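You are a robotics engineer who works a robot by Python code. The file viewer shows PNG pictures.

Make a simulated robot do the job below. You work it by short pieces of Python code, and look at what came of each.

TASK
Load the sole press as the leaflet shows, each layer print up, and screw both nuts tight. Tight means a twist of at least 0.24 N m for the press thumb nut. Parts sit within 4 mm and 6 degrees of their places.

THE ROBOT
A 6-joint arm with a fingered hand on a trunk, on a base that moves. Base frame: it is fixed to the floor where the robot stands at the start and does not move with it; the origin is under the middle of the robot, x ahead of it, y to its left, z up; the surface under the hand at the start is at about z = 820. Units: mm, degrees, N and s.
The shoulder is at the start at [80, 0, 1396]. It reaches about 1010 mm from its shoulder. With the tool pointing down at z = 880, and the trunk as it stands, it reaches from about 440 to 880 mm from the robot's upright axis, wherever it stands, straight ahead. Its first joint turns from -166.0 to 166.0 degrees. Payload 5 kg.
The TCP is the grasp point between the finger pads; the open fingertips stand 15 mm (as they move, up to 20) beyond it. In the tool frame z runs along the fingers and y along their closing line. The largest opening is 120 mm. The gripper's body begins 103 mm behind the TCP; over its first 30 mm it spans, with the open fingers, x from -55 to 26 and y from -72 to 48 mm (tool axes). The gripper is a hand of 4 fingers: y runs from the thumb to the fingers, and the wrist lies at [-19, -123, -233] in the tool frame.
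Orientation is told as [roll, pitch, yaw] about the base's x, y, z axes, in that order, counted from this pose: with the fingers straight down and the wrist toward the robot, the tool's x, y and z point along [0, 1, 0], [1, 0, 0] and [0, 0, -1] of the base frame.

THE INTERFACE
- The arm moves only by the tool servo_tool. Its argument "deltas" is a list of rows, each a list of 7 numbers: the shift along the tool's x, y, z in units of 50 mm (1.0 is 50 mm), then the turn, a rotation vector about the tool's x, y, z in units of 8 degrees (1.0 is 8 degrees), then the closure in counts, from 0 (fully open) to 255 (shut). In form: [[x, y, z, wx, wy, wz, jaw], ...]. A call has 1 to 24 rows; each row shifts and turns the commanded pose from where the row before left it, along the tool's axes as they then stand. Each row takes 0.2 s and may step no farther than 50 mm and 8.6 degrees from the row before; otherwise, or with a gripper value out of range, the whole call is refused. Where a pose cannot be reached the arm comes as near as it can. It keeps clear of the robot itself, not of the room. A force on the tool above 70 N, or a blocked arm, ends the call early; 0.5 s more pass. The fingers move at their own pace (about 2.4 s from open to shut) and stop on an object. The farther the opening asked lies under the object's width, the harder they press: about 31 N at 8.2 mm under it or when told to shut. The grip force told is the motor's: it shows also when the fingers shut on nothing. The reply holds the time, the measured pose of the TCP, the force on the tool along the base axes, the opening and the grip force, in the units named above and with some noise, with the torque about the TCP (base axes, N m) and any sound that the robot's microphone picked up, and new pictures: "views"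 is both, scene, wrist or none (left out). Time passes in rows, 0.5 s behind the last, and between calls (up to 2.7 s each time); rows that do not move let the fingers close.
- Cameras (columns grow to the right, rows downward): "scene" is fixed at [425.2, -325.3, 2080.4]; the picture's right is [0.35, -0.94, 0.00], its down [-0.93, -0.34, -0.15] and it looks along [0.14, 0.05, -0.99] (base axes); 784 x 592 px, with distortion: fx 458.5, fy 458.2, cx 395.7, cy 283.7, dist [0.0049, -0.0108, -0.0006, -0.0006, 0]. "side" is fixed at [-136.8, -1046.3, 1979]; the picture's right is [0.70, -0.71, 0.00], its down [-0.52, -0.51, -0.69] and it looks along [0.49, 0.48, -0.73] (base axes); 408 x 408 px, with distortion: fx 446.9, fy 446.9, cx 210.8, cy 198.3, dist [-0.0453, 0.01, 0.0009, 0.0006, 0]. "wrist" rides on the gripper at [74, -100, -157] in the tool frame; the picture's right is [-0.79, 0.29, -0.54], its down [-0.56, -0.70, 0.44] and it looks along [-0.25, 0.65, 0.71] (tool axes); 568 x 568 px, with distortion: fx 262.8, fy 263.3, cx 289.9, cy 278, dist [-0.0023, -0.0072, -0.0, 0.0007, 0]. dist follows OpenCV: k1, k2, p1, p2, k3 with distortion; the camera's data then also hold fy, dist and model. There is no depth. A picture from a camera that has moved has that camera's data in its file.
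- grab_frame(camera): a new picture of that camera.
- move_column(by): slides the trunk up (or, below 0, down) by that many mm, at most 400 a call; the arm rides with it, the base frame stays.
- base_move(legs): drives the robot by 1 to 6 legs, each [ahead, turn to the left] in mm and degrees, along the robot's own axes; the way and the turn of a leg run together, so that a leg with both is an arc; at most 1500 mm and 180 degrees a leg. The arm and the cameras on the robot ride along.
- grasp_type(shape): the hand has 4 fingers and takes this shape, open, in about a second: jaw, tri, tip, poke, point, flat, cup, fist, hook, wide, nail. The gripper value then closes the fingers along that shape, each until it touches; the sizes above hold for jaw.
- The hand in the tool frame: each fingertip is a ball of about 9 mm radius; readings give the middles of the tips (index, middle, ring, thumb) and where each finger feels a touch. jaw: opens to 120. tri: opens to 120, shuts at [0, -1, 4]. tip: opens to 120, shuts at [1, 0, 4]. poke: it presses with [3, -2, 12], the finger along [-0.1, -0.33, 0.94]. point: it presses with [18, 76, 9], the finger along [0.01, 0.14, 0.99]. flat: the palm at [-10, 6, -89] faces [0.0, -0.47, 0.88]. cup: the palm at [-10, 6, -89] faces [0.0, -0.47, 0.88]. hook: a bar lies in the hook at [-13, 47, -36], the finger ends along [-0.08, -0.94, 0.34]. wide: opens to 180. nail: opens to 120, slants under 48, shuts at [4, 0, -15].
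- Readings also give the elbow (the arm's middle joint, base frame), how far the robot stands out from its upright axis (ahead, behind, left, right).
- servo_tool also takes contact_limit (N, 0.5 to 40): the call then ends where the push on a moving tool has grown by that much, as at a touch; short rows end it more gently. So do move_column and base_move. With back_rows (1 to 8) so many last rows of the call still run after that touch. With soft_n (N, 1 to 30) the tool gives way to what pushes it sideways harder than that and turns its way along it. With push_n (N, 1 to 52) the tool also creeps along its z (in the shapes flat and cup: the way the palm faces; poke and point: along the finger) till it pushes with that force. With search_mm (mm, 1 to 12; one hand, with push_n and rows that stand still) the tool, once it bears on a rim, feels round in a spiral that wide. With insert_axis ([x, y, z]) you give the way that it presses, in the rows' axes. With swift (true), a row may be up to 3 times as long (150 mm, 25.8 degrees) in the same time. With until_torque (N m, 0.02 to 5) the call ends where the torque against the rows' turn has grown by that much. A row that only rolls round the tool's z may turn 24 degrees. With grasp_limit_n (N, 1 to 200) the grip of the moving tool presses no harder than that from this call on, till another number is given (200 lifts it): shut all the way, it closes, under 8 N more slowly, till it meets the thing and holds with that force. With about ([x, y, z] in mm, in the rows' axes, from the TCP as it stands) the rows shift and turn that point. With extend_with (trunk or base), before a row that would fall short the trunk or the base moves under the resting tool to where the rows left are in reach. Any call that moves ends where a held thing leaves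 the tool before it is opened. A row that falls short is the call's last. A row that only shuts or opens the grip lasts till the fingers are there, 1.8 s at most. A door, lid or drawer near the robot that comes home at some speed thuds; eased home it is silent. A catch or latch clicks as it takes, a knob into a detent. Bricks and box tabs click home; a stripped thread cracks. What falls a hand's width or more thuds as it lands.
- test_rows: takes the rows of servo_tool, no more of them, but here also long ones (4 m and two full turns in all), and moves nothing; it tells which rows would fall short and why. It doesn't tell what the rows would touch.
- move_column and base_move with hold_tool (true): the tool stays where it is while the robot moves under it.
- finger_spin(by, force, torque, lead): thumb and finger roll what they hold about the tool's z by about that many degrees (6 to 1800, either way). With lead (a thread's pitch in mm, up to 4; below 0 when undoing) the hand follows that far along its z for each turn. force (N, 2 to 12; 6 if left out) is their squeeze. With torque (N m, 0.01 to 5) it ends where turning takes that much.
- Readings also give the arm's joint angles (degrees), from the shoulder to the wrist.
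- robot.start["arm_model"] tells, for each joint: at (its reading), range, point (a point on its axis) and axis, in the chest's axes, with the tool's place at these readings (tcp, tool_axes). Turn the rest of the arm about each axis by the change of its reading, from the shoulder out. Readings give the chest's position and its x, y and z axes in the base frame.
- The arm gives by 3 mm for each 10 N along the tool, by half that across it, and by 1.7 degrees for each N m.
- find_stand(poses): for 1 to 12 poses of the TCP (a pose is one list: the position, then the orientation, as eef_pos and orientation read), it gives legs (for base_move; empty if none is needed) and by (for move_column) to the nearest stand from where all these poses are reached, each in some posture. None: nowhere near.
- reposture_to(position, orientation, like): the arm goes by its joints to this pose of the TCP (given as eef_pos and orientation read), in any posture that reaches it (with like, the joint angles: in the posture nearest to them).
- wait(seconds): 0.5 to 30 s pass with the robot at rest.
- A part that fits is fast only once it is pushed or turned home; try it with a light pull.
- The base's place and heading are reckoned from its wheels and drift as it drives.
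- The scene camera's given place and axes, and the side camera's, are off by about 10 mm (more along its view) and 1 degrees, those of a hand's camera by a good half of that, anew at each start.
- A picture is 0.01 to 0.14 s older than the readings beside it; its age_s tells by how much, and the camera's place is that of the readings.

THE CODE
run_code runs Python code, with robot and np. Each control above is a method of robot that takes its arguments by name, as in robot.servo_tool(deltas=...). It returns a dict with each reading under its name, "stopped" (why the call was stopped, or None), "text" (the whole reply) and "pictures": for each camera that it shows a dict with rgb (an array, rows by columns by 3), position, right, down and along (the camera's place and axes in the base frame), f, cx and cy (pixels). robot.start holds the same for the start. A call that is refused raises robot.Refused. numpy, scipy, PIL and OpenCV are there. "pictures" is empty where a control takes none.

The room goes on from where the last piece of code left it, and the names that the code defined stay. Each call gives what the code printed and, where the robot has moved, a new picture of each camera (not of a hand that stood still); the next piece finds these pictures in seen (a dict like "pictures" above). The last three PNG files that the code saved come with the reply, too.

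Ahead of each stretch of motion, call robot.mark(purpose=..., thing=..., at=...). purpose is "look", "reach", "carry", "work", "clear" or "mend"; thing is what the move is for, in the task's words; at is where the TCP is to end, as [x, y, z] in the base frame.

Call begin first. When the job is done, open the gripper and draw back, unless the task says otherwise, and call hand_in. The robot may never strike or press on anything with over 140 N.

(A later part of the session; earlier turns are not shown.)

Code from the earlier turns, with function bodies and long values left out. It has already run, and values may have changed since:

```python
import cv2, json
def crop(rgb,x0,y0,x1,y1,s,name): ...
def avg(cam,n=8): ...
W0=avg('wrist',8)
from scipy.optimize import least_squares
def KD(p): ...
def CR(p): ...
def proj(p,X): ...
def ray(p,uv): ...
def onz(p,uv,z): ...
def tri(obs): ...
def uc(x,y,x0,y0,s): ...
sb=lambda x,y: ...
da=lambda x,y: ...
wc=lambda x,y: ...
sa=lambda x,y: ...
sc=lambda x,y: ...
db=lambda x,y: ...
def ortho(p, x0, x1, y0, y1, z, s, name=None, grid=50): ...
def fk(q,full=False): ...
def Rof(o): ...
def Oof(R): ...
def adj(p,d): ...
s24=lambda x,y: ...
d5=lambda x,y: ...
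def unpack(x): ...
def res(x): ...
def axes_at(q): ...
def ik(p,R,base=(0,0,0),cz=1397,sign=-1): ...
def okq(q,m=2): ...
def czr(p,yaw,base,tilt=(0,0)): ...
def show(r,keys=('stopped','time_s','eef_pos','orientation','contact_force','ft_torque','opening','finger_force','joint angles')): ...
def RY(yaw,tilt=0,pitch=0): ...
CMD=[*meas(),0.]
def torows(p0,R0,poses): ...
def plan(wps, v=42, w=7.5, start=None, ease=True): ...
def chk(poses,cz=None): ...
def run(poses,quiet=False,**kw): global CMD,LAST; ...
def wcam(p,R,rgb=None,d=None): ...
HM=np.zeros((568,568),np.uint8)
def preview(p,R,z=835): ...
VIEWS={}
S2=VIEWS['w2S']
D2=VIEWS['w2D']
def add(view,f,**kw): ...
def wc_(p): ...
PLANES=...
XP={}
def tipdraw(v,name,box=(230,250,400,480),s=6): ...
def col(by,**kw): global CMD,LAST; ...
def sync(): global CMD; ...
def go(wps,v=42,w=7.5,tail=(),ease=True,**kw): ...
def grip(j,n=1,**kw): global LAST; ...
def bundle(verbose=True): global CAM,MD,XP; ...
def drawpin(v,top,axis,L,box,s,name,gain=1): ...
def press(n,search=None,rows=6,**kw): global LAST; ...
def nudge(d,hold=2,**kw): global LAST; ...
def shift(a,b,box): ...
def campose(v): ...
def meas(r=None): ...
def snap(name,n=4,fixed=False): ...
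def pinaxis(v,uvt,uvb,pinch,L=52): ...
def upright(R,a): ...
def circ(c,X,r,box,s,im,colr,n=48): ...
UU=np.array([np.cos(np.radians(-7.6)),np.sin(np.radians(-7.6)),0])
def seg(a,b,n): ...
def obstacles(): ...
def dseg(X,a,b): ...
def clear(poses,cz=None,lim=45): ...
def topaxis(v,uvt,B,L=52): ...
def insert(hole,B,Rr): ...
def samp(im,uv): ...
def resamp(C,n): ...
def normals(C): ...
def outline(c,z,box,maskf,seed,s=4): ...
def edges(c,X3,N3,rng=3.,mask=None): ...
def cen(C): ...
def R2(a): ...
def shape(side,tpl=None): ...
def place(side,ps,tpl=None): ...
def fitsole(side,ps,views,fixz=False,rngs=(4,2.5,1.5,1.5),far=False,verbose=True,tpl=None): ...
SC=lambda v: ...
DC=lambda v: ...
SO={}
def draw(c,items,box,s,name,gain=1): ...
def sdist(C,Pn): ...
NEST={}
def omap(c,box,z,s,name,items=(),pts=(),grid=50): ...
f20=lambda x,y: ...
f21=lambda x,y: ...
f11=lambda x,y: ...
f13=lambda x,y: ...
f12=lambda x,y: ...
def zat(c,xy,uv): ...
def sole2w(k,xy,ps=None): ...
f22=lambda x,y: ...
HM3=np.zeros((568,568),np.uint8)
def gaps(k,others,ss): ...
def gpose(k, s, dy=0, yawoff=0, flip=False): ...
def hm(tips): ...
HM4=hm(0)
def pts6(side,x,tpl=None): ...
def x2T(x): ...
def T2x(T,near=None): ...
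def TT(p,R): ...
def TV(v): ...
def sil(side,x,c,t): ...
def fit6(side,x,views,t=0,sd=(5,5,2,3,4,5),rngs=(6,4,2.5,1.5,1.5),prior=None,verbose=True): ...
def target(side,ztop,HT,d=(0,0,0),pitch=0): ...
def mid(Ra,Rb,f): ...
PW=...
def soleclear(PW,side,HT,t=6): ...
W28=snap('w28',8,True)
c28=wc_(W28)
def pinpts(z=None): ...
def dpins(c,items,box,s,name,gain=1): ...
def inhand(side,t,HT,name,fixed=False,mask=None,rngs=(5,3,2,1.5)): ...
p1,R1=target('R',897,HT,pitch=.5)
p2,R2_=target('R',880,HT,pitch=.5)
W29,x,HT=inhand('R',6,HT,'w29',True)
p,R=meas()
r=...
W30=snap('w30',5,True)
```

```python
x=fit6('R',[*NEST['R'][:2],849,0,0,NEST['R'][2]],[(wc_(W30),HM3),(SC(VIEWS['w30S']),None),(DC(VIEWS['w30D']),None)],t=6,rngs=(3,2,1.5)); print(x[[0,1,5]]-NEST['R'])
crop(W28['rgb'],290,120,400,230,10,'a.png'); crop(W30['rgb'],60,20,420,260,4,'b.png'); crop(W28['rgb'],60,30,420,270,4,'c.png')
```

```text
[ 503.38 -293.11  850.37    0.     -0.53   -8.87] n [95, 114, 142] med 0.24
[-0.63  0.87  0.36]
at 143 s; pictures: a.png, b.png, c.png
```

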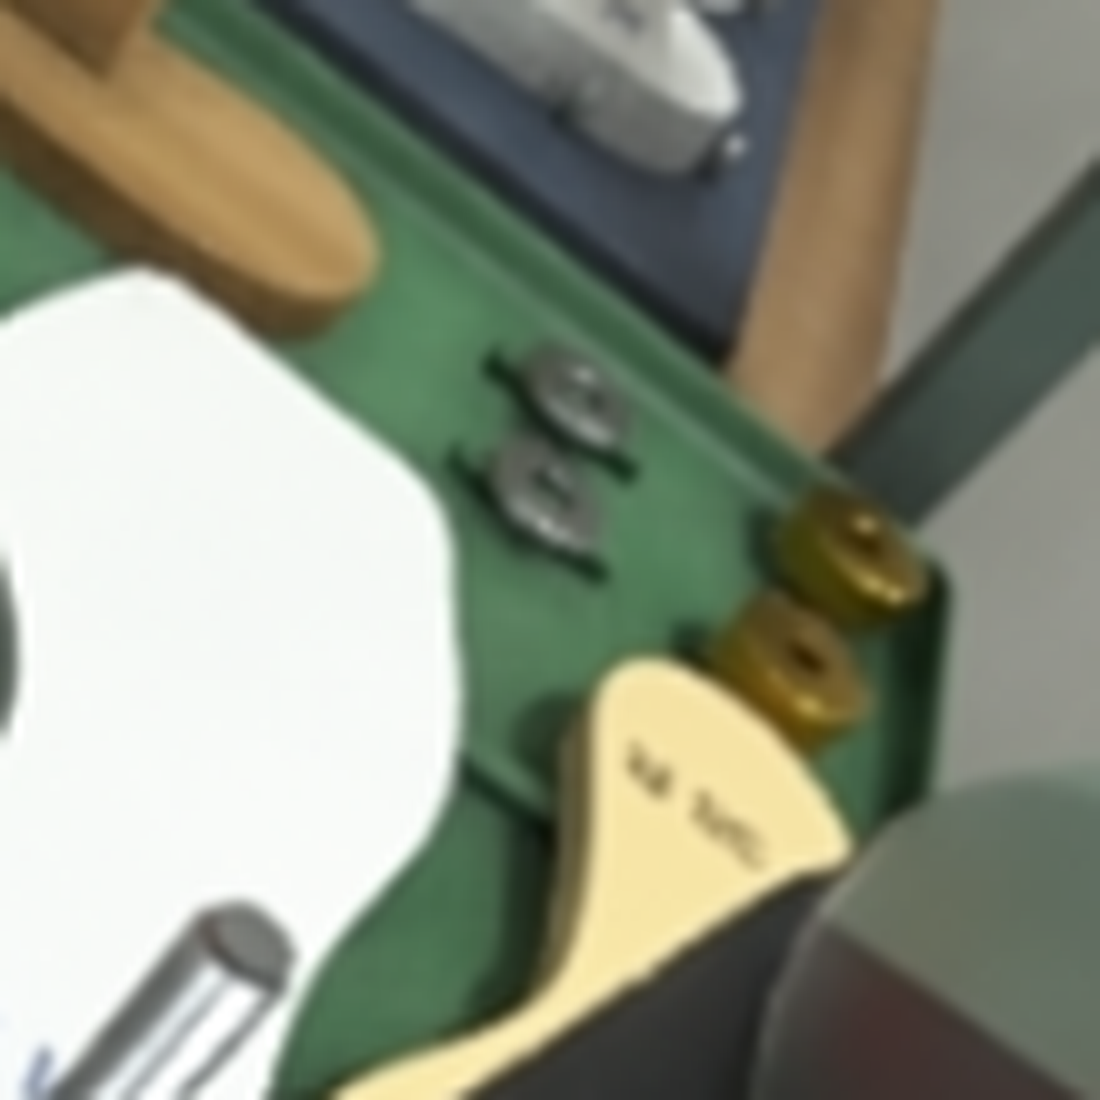

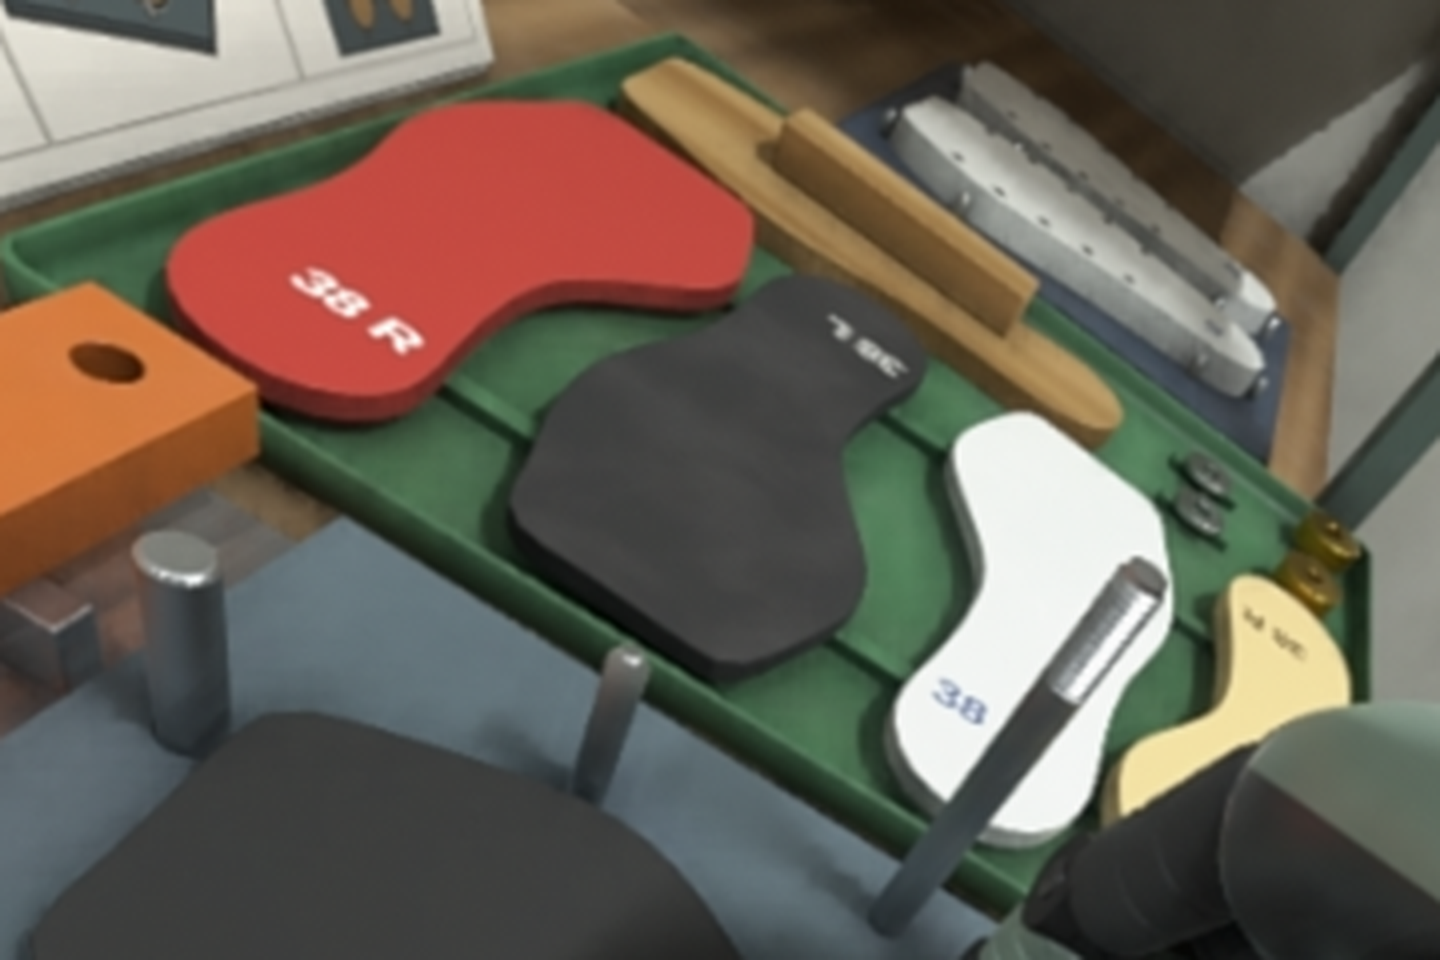

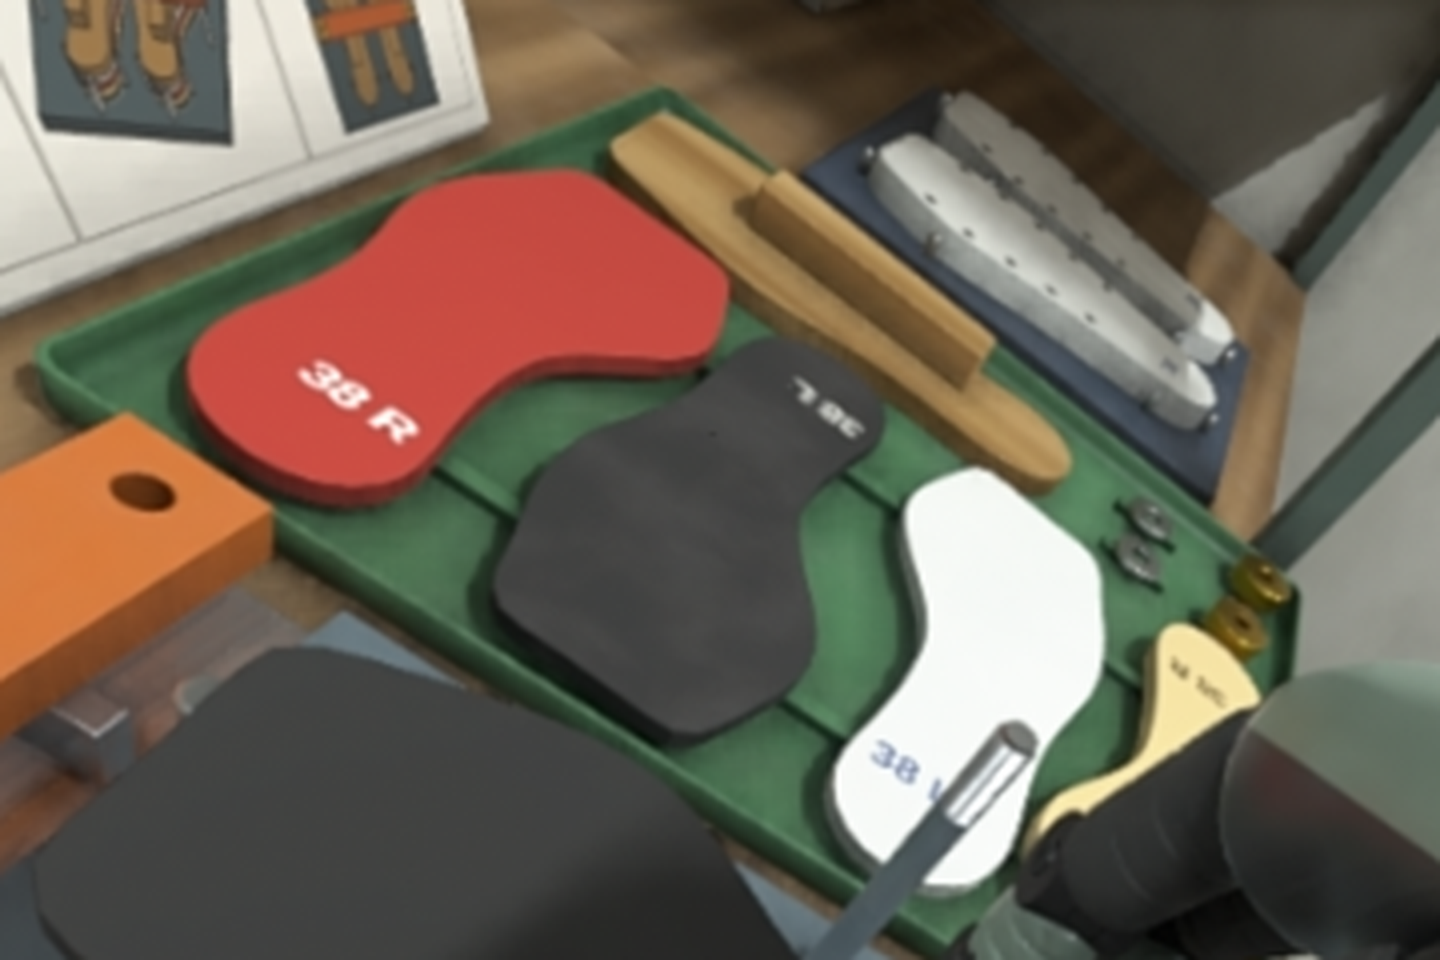

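```python
add('w28',lambda x,y:uc(x,y,290,120,10),nut1=(803,657),nut2=(866,535),wash1=(548,490),wash2=(583,396),studR=(245,943))
add('w28',lambda x,y:uc(x,y,60,30,4),barR=(142,491))
add('w30',lambda x,y:uc(x,y,60,20,4),barR=(106,362),studR=(1143,578),nut1=(1314,578),nut2=(1334,532),gRo=(627,655),plTR=(345,518))
add('w28',lambda x,y:uc(x,y,0,100,2.4),gRi=(289,542),gLi=(229,612),gHLi=(758,898))
add('S',sc,wash2=(810,1042)); PLANES.append(['wash1','wash2'])
bundle(['nut1','nut2','wash1','wash2','studR','studL','barR','barL','hRT','hLT','gRi'])
VG2=[(SC(S2),None),(DC(D2),None),(wc_(W0),HM),(CAM['w28'],HM4),(CAM['w30'],HM3),(wc_(W29),HM4)]
for k,t in (('redR',0),('blkL',7),('whL',0),('tanR',0),('padG',0)):
    side,ps=SO[k]; print(k,end=' '); x=fit6(side,[ps[0],ps[1],ps[3],0,0,ps[2]],VG2,t=t,sd=(5,5,5,.01,.01,5),rngs=(3,2,1.5,1.5)); SO[k]=(side,x[[0,1,5,2]])
gaps('blkL',['redR','whL'],range(-62,20,8))
for side,ks in (('L',['hLT','hLH','gLo','gLi','gHLo','gHLi']),('R',['hRT','hRH','gRo','gRi','gHRo','gHRi'])):
    Pn=np.array([XP[k][:2] for k in ks]); rad=np.array([6,6,4,4,4,4])
    s=least_squares(lambda x:sdist(place(side,[*x[:3],0])[0],Pn)-rad-x[3],[*NEST[side],1],diff_step=1e-4); NEST[side]=s.x[:3]; print(side,s.x,s.fun+s.x[3])
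```

```text
cost 62.4 
 [[  5.79  -5.5  -12.32  -0.28   0.19  -1.05]
 [ -0.     2.31   0.83   0.41   0.14   0.2 ]
 [  0.19  -1.2    4.78  -0.32  -0.45   0.18]] sd mount [0.43 0.52 0.59 0.08 0.07 0.05]
hLT [ 643.4  -171.    842.68] sd [0.4 0.4 0.8] 6 
hRT [ 617.97 -337.15  842.63] sd [0.5 0.4 0.8] 6 
barL [ 704.86 -128.92  863.  ] sd [0.4 0.4 0.8] 5 
barR [ 663.75 -395.76  863.02] sd [0.5 0.5 0.8] 6 
gRi [ 569.33 -254.89  883.69] sd [0.4 0.4 0.8] 5 
studR [ 480.15 -367.78  943.63] sd [0.4 0.4 0.8] 6 
nut1 [ 317.39 -682.7   839.76] sd [0.8 1.  1.2] 4 
nut2 [ 298.96 -743.33  839.85] sd [0.8 1.2 1.2] 4 
wash1 [ 376.6  -695.73  832.22] sd [0.8 1.1 1.2] 3 
tabBL [1028.4   303.91  819.07] sd [1.3 0.8 1.7] 3 {'S': [-0.1, -0.7]}
plTL [ 672.3  -104.61  842.59] sd [0.6 0.5 0.9] 4 {'w2': [0.5, -0.6]}
plTR [ 624.86 -410.25  842.52] sd [0.6 0.6 0.9] 4 {'w2': [0.1, 0.9]}
barFL [ 690.07 -108.36  863.04] sd [0.8 0.5 0.8] 2 {'w0': [-0.8, 0.4]}
studL [ 521.2  -100.97  943.58] sd [0.7 0.5 0.8] 2 
wash2 [ 369.56 -740.36  832.18] sd [0.9 1.3 1.2] 2 
redR [ 651.24 -583.82  839.24    0.     -0.    -98.61] n [160, 159, 90, 160, 160, 160] med 0.21
blkL [ 557.86 -545.3   838.69   -0.      0.     82.97] n [109, 144, 99, 132, 135, 138] med 0.27
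whL [ 447.16 -555.58  838.81    0.     -0.    -97.05] n [160, 160, 119, 147, 157, 156] med 0.26
tanR [ 353.39 -517.79  840.29    0.      0.     81.26] n [160, 160, 30, 54, 79, 72] med 0.21
padG [ 557.82 -740.38  836.33   -0.     -0.25   -8.25] n [159, 108, 120, 147, 140, 139] med 0.25
-62 [np.float64(9.9), np.float64(31.5)] | -54 [np.float64(12.8), np.float64(34.0)] | -46 [np.float64(16.0), np.float64(37.7)] | -38 [np.float64(19.5), np.float64(41.5)] | -30 [np.float64(22.5), np.float64(44.6)] | -22 [np.float64(26.5), np.float64(47.6)] | -14 [np.float64(28.3), np.float64(49.0)] | -6 [np.float64(29.5), np.float64(49.5)] | 2 [np.float64(30.3), np.float64(49.5)] | 10 [np.float64(29.9), np.float64(49.0)] | 18 [np.float64(28.0), np.float64(47.0)] | (straight side, arch side)
L [ 521.71 -177.73   -8.09    1.79] [2.39 2.35 1.75 1.68 1.27 1.32]
R [ 503.7  -294.45   -9.18    1.99] [2.47 2.38 1.8  1.72 1.76 1.8 ]
at 143 s; pictures: none, as the robot has not moved
```

```python
def tipsat(J):
    o=120*(1-J/255)/2; return np.array([[10.4,o+9.2,4.7],[-11.7,o+8.2,4.8],[0.1,-o-10.3,3.2]])
def tipclear(p,R,J,keys,label=''):
    Tw=p+tipsat(J)@R.T; print(label,{k:np.round(sdist(place(*SO[k])[0],Tw[:,:2]),1).tolist() for k in keys}); return Tw
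JA=72
xy,yaw,w=gpose('blkL',-4,dy=4.0,yawoff=-8); RA=RY(yaw); A=np.r_[xy,840.5]; print(A,yaw,w); tipclear(A,RA,JA,['blkL','redR','whL'])
robot.mark(purpose='reach',thing='black layer 38 L',at=list(map(float,A)))
sync(); p0,R0=CMD[:2]
PW=plan([(p0+[0,0,50],R0,106),(p0+[12,0,108],mid(R0,RA,.08),106),([530,-420,990],mid(R0,RA,.65),JA),(A+[0,0,105+32],RA,JA)]); chk(PW); clear(PW); chk([(A,RA,0)],1346); clear([(A,RA,0)],1346)
```

```text
[ 567.51 -551.08  840.5 ] -15.026718225020943 72.96512412310224
 {'blkL': [19.5, 21.0, 7.7], 'redR': [11.0, 6.4, 106.6], 'whL': [133.1, 121.4, 41.9]}
15 rows; q min [  24.    2.    0.   58.  -34. -100.  -42.] max [ 56.  44.   0. 117.  24. -73.  72.]
clearance {}
1 rows; q min [ 56.  43.   0.  53.  25. -68. -45.] max [ 56.  43.   0.  53.  25. -68. -45.]
clearance {}
at 143 s; pictures: none, as the robot has not moved
```

```python
for s_,dy,yo,J_ in ((-8,-2.5,-6,76),(-8,-2,-5,80),(-6,-2.5,-5,76)):
    xy,yaw,w=gpose('blkL',s_,dy=dy,yawoff=yo); tipclear(np.r_[xy,840.5],RY(yaw),J_,['blkL','redR','whL'],(s_,dy,yo,J_))
JA=76; xy,yaw,w=gpose('blkL',-8,dy=-2.8,yawoff=-6); RA=RY(yaw); A=np.r_[xy,840.3]
PW=plan([(p0+[0,0,50],R0,106),(p0+[12,0,108],mid(R0,RA,.08),106),([530,-420,990],mid(R0,RA,.65),JA),(A+[0,0,105+28],RA,JA)])
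r=run(PW)
if not r['stopped']: r=col(-105)
print(r['fingertips'])
W31=snap('w31',5,True); c31=wc_(W31)
HM5=HM.copy(); HM5|=HM3; HM5=cv2.dilate(HM5,np.ones((7,7),np.uint8))
for k,t in (('redR',0),('blkL',7),('whL',0)):
    side,ps=SO[k]; print(k,ps,end=' '); x=fit6(side,[ps[0],ps[1],ps[3],0,0,ps[2]],[(c31,HM5)],t=t,sd=(5,5,.01,.01,.01,5),rngs=(3,2,1.5,1.5))
TW=W31['eef']+W31['tips']@W31['R'].T; print(TW)
omap(c31,(440,700,-680,-420),839,4.5,'a.png',[place(*SO[k])[0] for k in ('blkL','whL','redR')],[(t,9) for t in TW[[0,1,3]]])
```

```text
(-8, -2.5, -6, 76) {'blkL': [12.8, 15.1, 14.9], 'redR': [17.6, 11.3, 108.9], 'whL': [126.0, 114.8, 35.0]}
(-8, -2, -5, 80) {'blkL': [12.1, 14.7, 14.3], 'redR': [18.3, 11.9, 107.2], 'whL': [125.9, 115.0, 35.8]}
(-6, -2.5, -5, 76) {'blkL': [11.9, 14.6, 14.6], 'redR': [18.6, 12.6, 109.6], 'whL': [127.1, 115.9, 35.2]}
stopped=None | time_s=146.9 | eef_pos=[559.1, -552.4, 972.1] | orientation=[0.2, -0.2, -13.0] | contact_force=[-0.9, 0.2, 0.4] | ft_torque=[-0.02, -0.01, 0.0] | opening=83.3 | finger_force=0.2 | joint angles=[56.9, 43.4, 0.0, 57.1, 25.9, -73.7, -45.1] | cz 1451.0
  err [-1.3  -0.21 -0.22] [ 0.01 -0.17  0.  ]
stopped=None | time_s=148.7 | eef_pos=[559.2, -552.8, 867.0] | orientation=[0.2, -0.2, -13.1] | contact_force=[-0.6, -0.3, -0.3] | ft_torque=[0.03, 0.02, 0.0] | opening=83.3 | finger_force=0.0 | joint angles=[56.9, 43.4, 0.0, 57.0, 25.8, -73.5, -45.1] | cz 1346.1
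  err [-1.09  1.08 -0.64]
[[10.6, 51.8, 5.0], [-10.2, 50.1, 4.8], [-33.3, -8.3, -65.8], [0.0, -52.3, 2.9]]
redR [ 651.24 -583.82  -98.61  839.24] [ 651.81 -582.87  839.24    0.      0.    -98.49] n [71] med 0.13
blkL [ 557.86 -545.3    82.97  838.69] [ 558.23 -544.24  838.69   -0.      0.     82.82] n [71] med 0.19
whL [ 447.16 -555.58  -97.05  838.81] [ 447.59 -554.87  838.81   -0.      0.    -97.05] n [72] med 0.32
[[ 612.55 -553.86  862.82]
 [ 606.14 -573.72  862.99]
 [ 543.79 -582.9   933.4 ]
 [ 508.77 -540.4   864.61]]
at 149 s; pictures: scene, wrist, side, a.png
```

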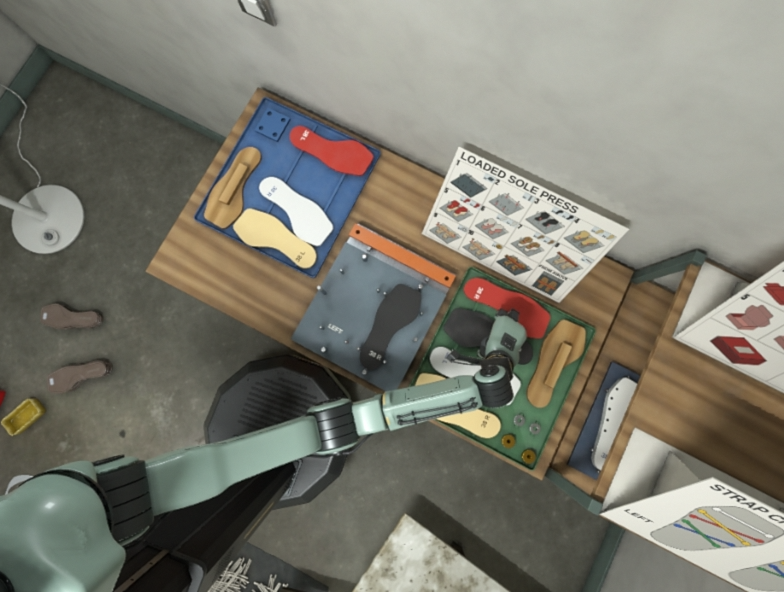

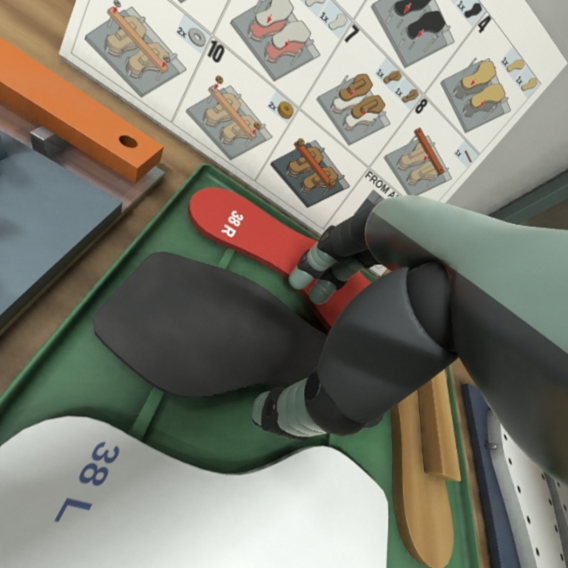

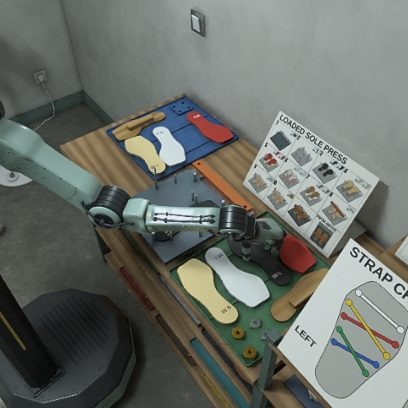

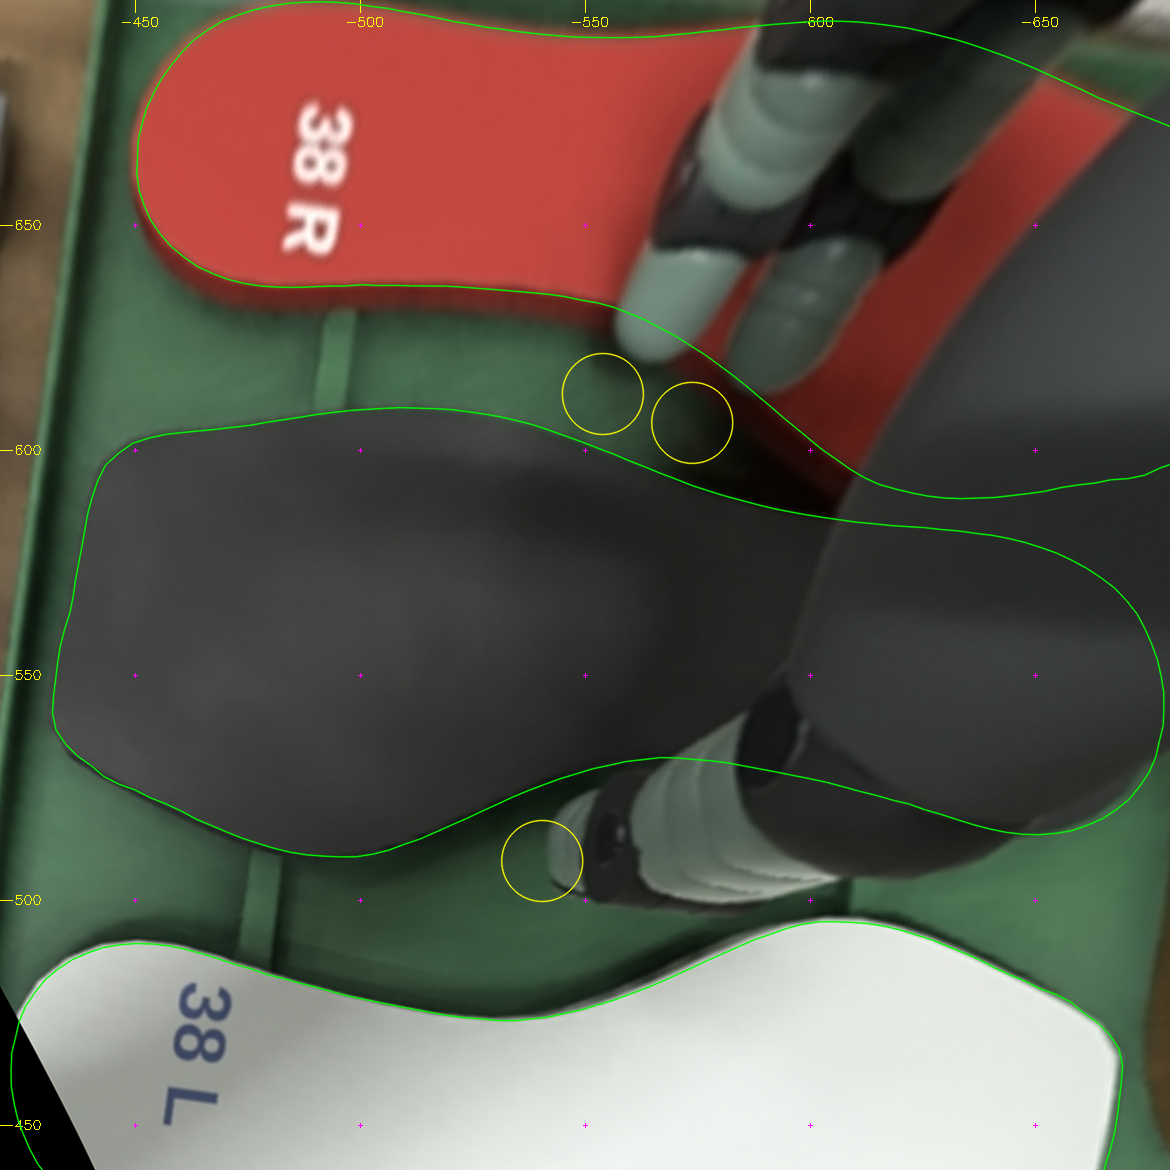

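```python
A=np.r_[W31['eef'][:2]+[-.6,1.6],840.3]
r=go([(A+[0,0,14],RA,JA),(A,RA,JA)],v=5,ease=False,contact_limit=4); print(r.get('touch'))
if not r['stopped']:
    dv=-UU*12.5; ps=SO['blkL'][1].copy(); ps[:2]+=dv[:2]; SO['blkL']=('L',ps)
    xy,yaw,w=gpose('blkL',-39,dy=0,yawoff=-2); Rg=RY(yaw); Gp=np.r_[xy,840.3]; J=117; tipclear(Gp,Rg,J,['blkL','redR','whL'])
    Bp=A-UU*16.5
    robot.mark(purpose='work',thing='black layer 38 L',at=list(map(float,Gp)))
    sync(); PW=[(A-UU*d,RA,JA) for d in (4,8.5,13,16.5,16.5)]
    PW+=[(Bp+(Gp-Bp)*f+UU*e,mid(RA,Rg,f),j) for f,e,j in ((.12,2.5,JA),(.34,1.5,86),(.56,.5,98),(.78,0,110),(1,0,J))]
    r=run(PW); print(r['fingertips'],r.get('touch'))
W32=snap('w32',4); c32=wc_(W32); side,ps=SO['blkL']
x=fit6(side,[ps[0],ps[1],ps[3],0,0,ps[2]],[(c32,HM3)],t=7,sd=(9,9,.01,.01,.01,9),rngs=(8,5,3,2,1.5)); SO['blkL']=('L',x[[0,1,5,2]])
TW=W32['eef']+W32['tips']@W32['R'].T; print(TW)
omap(c32,(440,700,-680,-420),839,4.5,'a.png',[place(*SO[k])[0] for k in ('blkL','whL','redR')],[(t,9) for t in TW[[0,1,3]]])
```

```text
stopped=None | time_s=150.2 | eef_pos=[559.2, -553.4, 839.7] | orientation=[0.2, -0.2, -13.1] | contact_force=[-0.6, 0.5, 0.2] | ft_torque=[0.02, 0.01, 0.02] | opening=83.2 | finger_force=0.1 | joint angles=[56.9, 43.2, 0.0, 52.8, 26.5, -69.5, -47.1] | cz 1346.2
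  err [-0.27 -1.83  0.65] [ 0.11 -0.13 -0.08]
None
 {'blkL': [11.6, 12.3, 13.9], 'redR': [22.9, 13.1, 96.1], 'whL': [96.8, 90.0, 16.8]}
stopped=None | time_s=152.9 | eef_pos=[546.0, -581.5, 838.2] | orientation=[0.1, 0.3, -8.9] | contact_force=[0.5, 1.5, 1.0] | ft_torque=[0.0, -0.02, -0.02] | opening=62.8 | finger_force=1.5 | joint angles=[59.5, 49.7, 0.0, 40.2, 30.2, -67.6, -56.7] | cz 1346.2
  err [-1.11  2.34 -1.26] [0.16 0.1  0.19]
[[12.4, 42.1, 4.4], [-10.8, 40.3, 3.5], [-32.9, -7.1, -74.7], [-0.4, -40.9, 4.3]] [[12.3, 34.9, 6.1], [-13.0, 53.6, 2.5], None, [2.8, -31.8, 4.2]]
[ 546.08 -540.91  838.69   -0.     -0.     84.4 ] n [34] med 0.57
[[ 589.28 -574.98  834.58]
 [ 583.94 -597.63  835.43]
 [ 533.85 -612.41  913.68]
 [ 505.3  -574.88  834.83]]
at 153 s; pictures: scene, wrist, side, a.png
```

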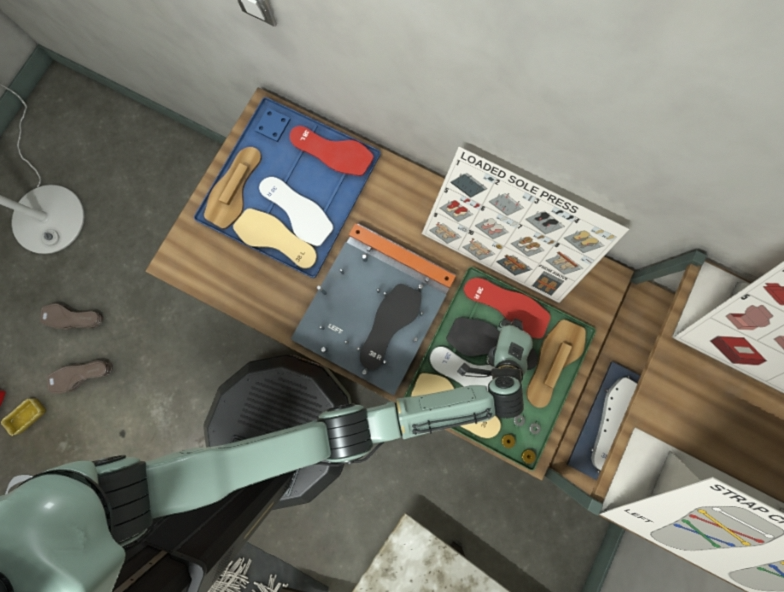

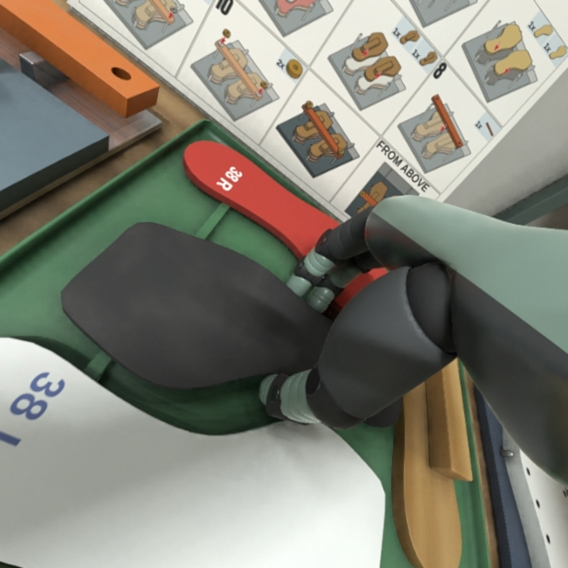

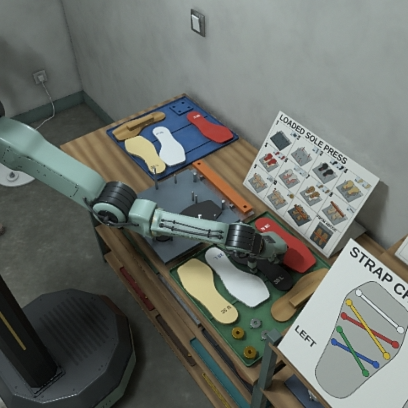

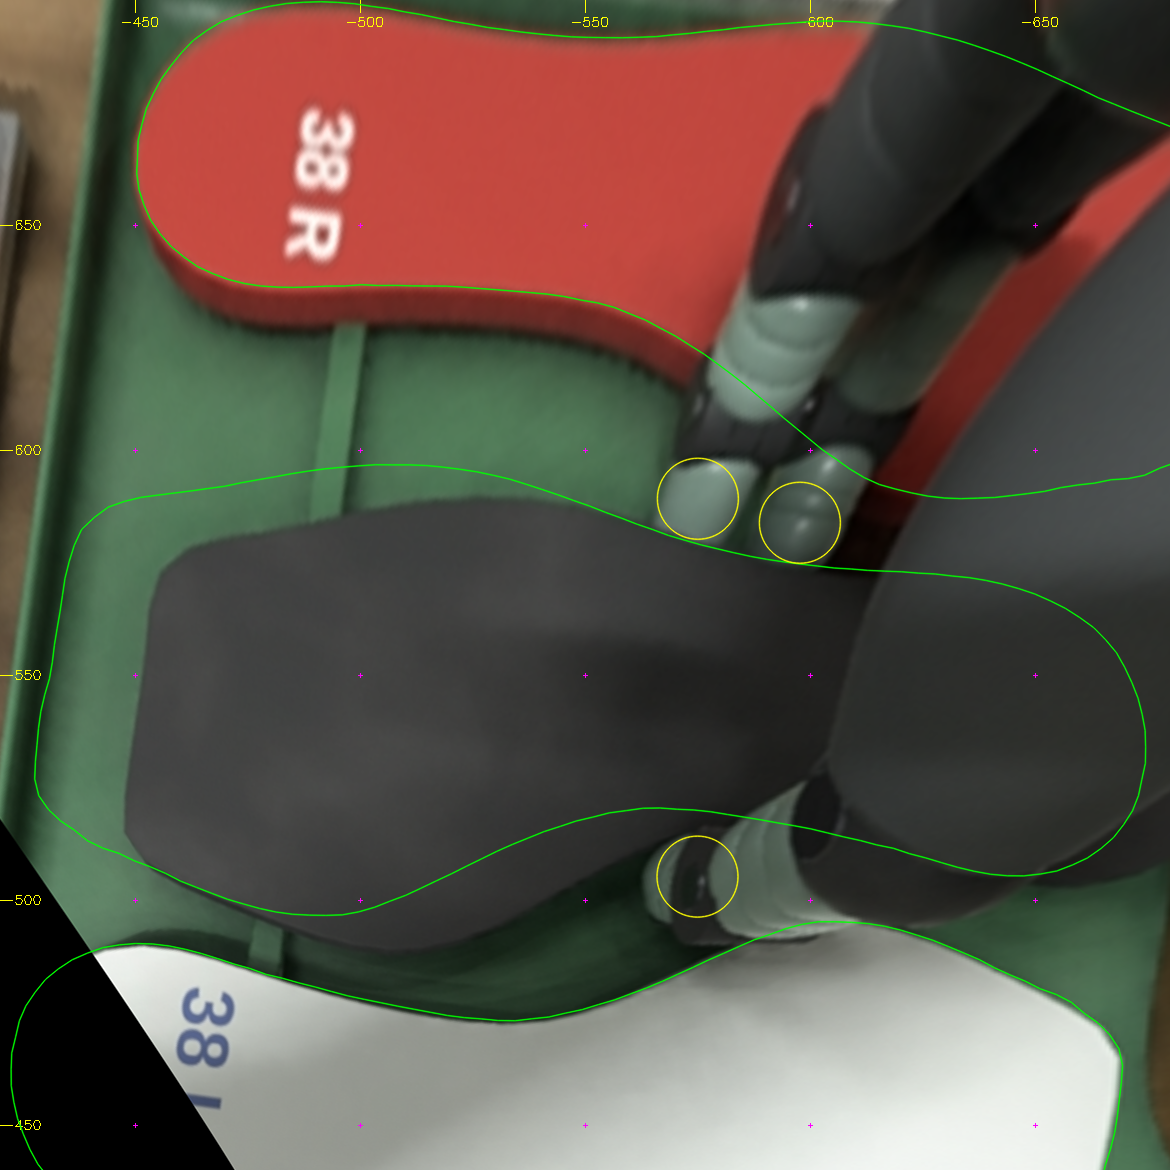

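```python
x=fit6('L',[539,-560,838.7,0,0,84],[(c32,HM3)],t=7,sd=(9,9,.01,.01,.01,9),rngs=(8,5,3,2,1.5)); SO['blkL']=('L',x[[0,1,5,2]])
r=grip(255,4,grasp_limit_n=20)
W33=snap('w33',4); x=fit6('L',x,[(wc_(W33),HM4)],t=7,sd=(9,9,.01,.01,.01,9),rngs=(8,5,3,2,1.5)); HT=np.linalg.inv(TV(W33))@x2T(x); print(T2x(HT))
if sum(t is not None for t in r['touch'])==3:
    robot.mark(purpose='carry',thing='black layer 38 L',at=[497.,-180.,858.])
    r=col(125); print(r['fingertips'],r.get('touch'))
    W34,x,HT=inhand('L',7,HT,'w34',rngs=(10,7,4,2.5,1.5)); draw(wc_(W34),[pts6('L',x)[0]],(20,130,380,440),3,'a.png',1.4)
```

```text
[ 542.22 -560.26  838.7     0.      0.     87.32] n [86] med 0.49
stopped=None | time_s=154.0 | eef_pos=[546.0, -581.6, 838.0] | orientation=[0.2, 0.2, -8.9] | contact_force=[0.3, -0.3, 0.5] | ft_torque=[0.01, -0.03, 0.03] | opening=58.6 | finger_force=20.7 | joint angles=[59.6, 49.7, 0.0, 40.1, 30.3, -67.6, -56.8] | cz 1346.2
  tips [[11.5, 41.0, 5.4], [-12.1, 38.0, 4.3], [-32.6, -5.7, -77.3], [0.2, -38.8, 3.0]] {'touch': [[12.2, 35.4, 5.9], [-10.7, 32.1, 4.1], None, [2.5, -31.6, 3.3]]}
[ 541.87 -560.12  838.7     0.      0.     86.53] n [82] med 0.51
[ 20.02  -6.98   0.23 179.93  -0.19  -5.29]
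stopped=None | time_s=156.2 | eef_pos=[547.3, -582.1, 963.0] | orientation=[0.1, 0.2, -8.9] | contact_force=[0.0, 0.1, -0.5] | ft_torque=[-0.03, 0.01, -0.04] | opening=58.5 | finger_force=20.5 | joint angles=[59.5, 49.6, 0.0, 40.2, 30.2, -67.5, -56.7] | cz 1469.7
  err [ 0.33  1.02 -2.73]
[[11.5, 41.0, 5.4], [-12.1, 38.0, 4.3], [-32.6, -5.7, -77.3], [0.2, -38.8, 3.0]] [[12.1, 33.7, 5.3], [-11.5, 32.2, 4.0], None, [2.1, -31.9, 2.7]]
[ 542.85 -560.55  961.05   -0.14    2.     86.71] n [81] med 0.23
  off nest [  21.14 -382.82   94.8 ] in hand [ 20.62  -7.62   1.59 179.68  -2.13  -5.52]
at 156 s; pictures: scene, wrist, side, a.png
```

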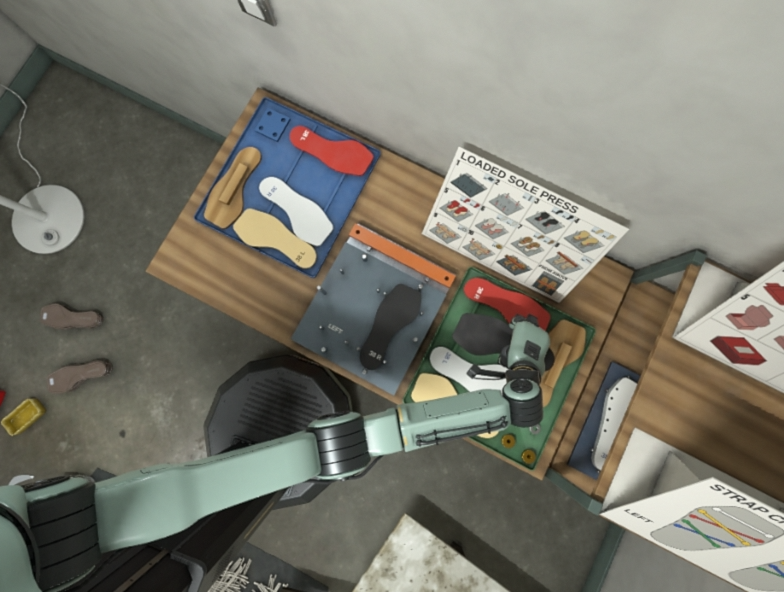

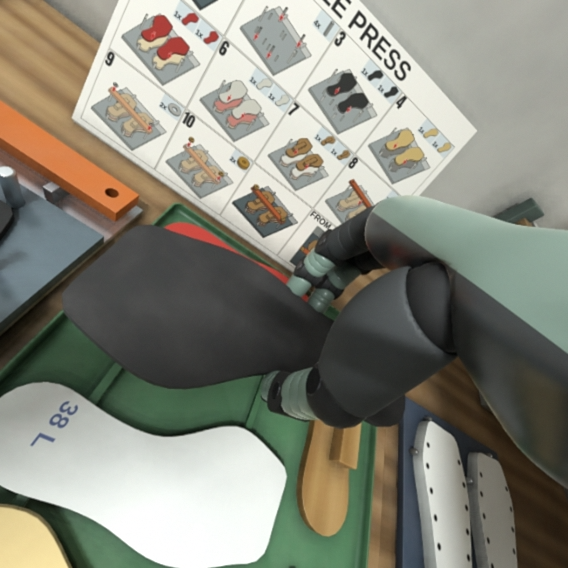

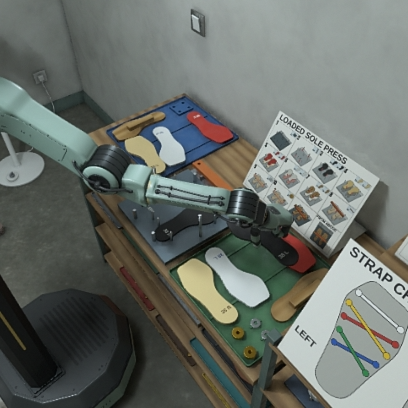

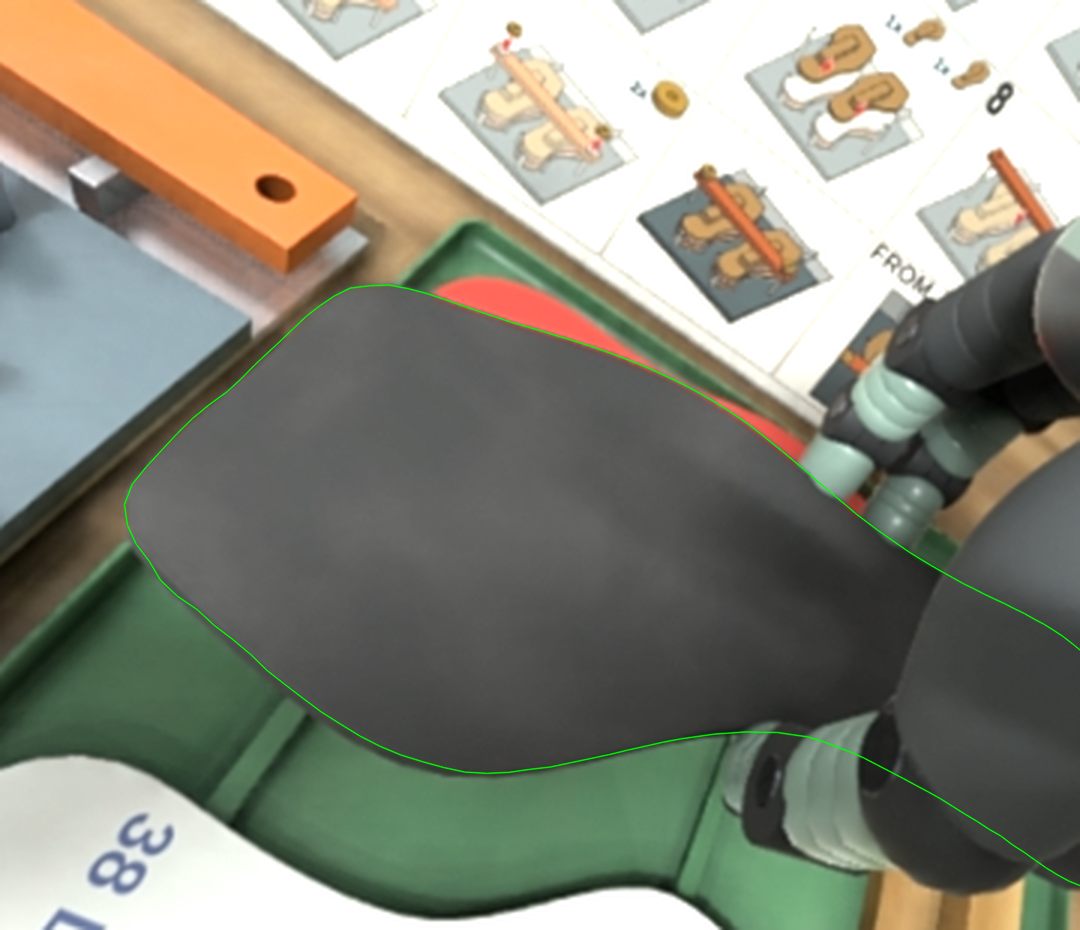

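```python
pt,Rt=target('L',906,HT,pitch=-.5); print(pt,Oof(Rt))
pf,Rf=target('L',857,HT); print('stud in tool',Rf.T@(XP['studL']-pf),Rf.T@(XP['studL']-[0,0,50]-pf))
sync(); p0,R0=CMD[:2]
PW=plan([([535,-480,984],mid(R0,Rt,.25),255),([505,-270,984],mid(R0,Rt,.85),255),(pt+[0,-12,50],Rt,255),(pt+[0,-1,0],Rt,255)],v=36,w=7); chk(PW); clear(PW+[(pf,Rf,255)]); soleclear(PW,'L',HT,7)
```

```text
[ 499.83 -180.28  906.58] [   2.59    0.58 -103.6 ]
stud in tool [  5.21 -82.9  -84.92] [  3.38 -82.44 -34.96]
17 rows; q min [   8.    7.    0.   51.  -40. -111.  -50.] max [ 59.  45.   0. 111.  27. -70.  85.]
clearance {('wrist', 'studL'): (19, 17), ('palm2', 'studL'): (22, 17)}
sole clearance {'studR': (33, 9), 'studL': (39, 16), 'pins': (14, 16)}
at 156 s; pictures: none, as the robot has not moved
```

```python
r=run(PW); print(r['fingertips'],r.get('touch'))
W35,x,HT=inhand('L',7,HT,'w35',True)
def look3(name,side,x,gain=1.3):
    dpins(wc_(VIEWS[name]),[pts6(side,x)[0]],(0,100,480,568),2.4,'a.png',gain)
    dpins(SC(VIEWS[name+'S']),[pts6(side,x)[0]],(295,240,445,390),7,'b.png',gain); dpins(DC(VIEWS[name+'D']),[pts6(side,x)[0]],(110,150,240,265),8,'c.png',gain+.2)
look3('w35','L',x)
```

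```text
stopped=None | time_s=160.1 | eef_pos=[500.3, -180.7, 904.4] | orientation=[2.5, 0.5, -103.9] | contact_force=[-1.2, 0.5, -1.2] | ft_torque=[-0.02, 0.04, -0.02] | opening=58.5 | finger_force=19.9 | joint angles=[7.6, 6.9, 0.0, 101.1, -38.2, -106.0, 85.5] | cz 1470.8
  err [-1.94  0.87 -0.08] [-0.14  0.08 -0.33]
[[11.5, 41.0, 5.4], [-12.1, 38.0, 4.3], [-32.6, -5.7, -77.3], [0.2, -38.8, 3.0]] [[10.5, 34.8, 5.6], [-10.9, 31.4, 4.2], None, [1.4, -31.7, 3.1]]
[ 520.17 -178.29  905.52    0.03    0.18   -9.17] n [78] med 0.21
  off nest [-1.54 -0.56 -1.08] in hand [ 21.05  -7.42   1.97 179.81  -2.75  -4.77]
at 160 s; pictures: scene, wrist, side, a.png, b.png, c.png
```

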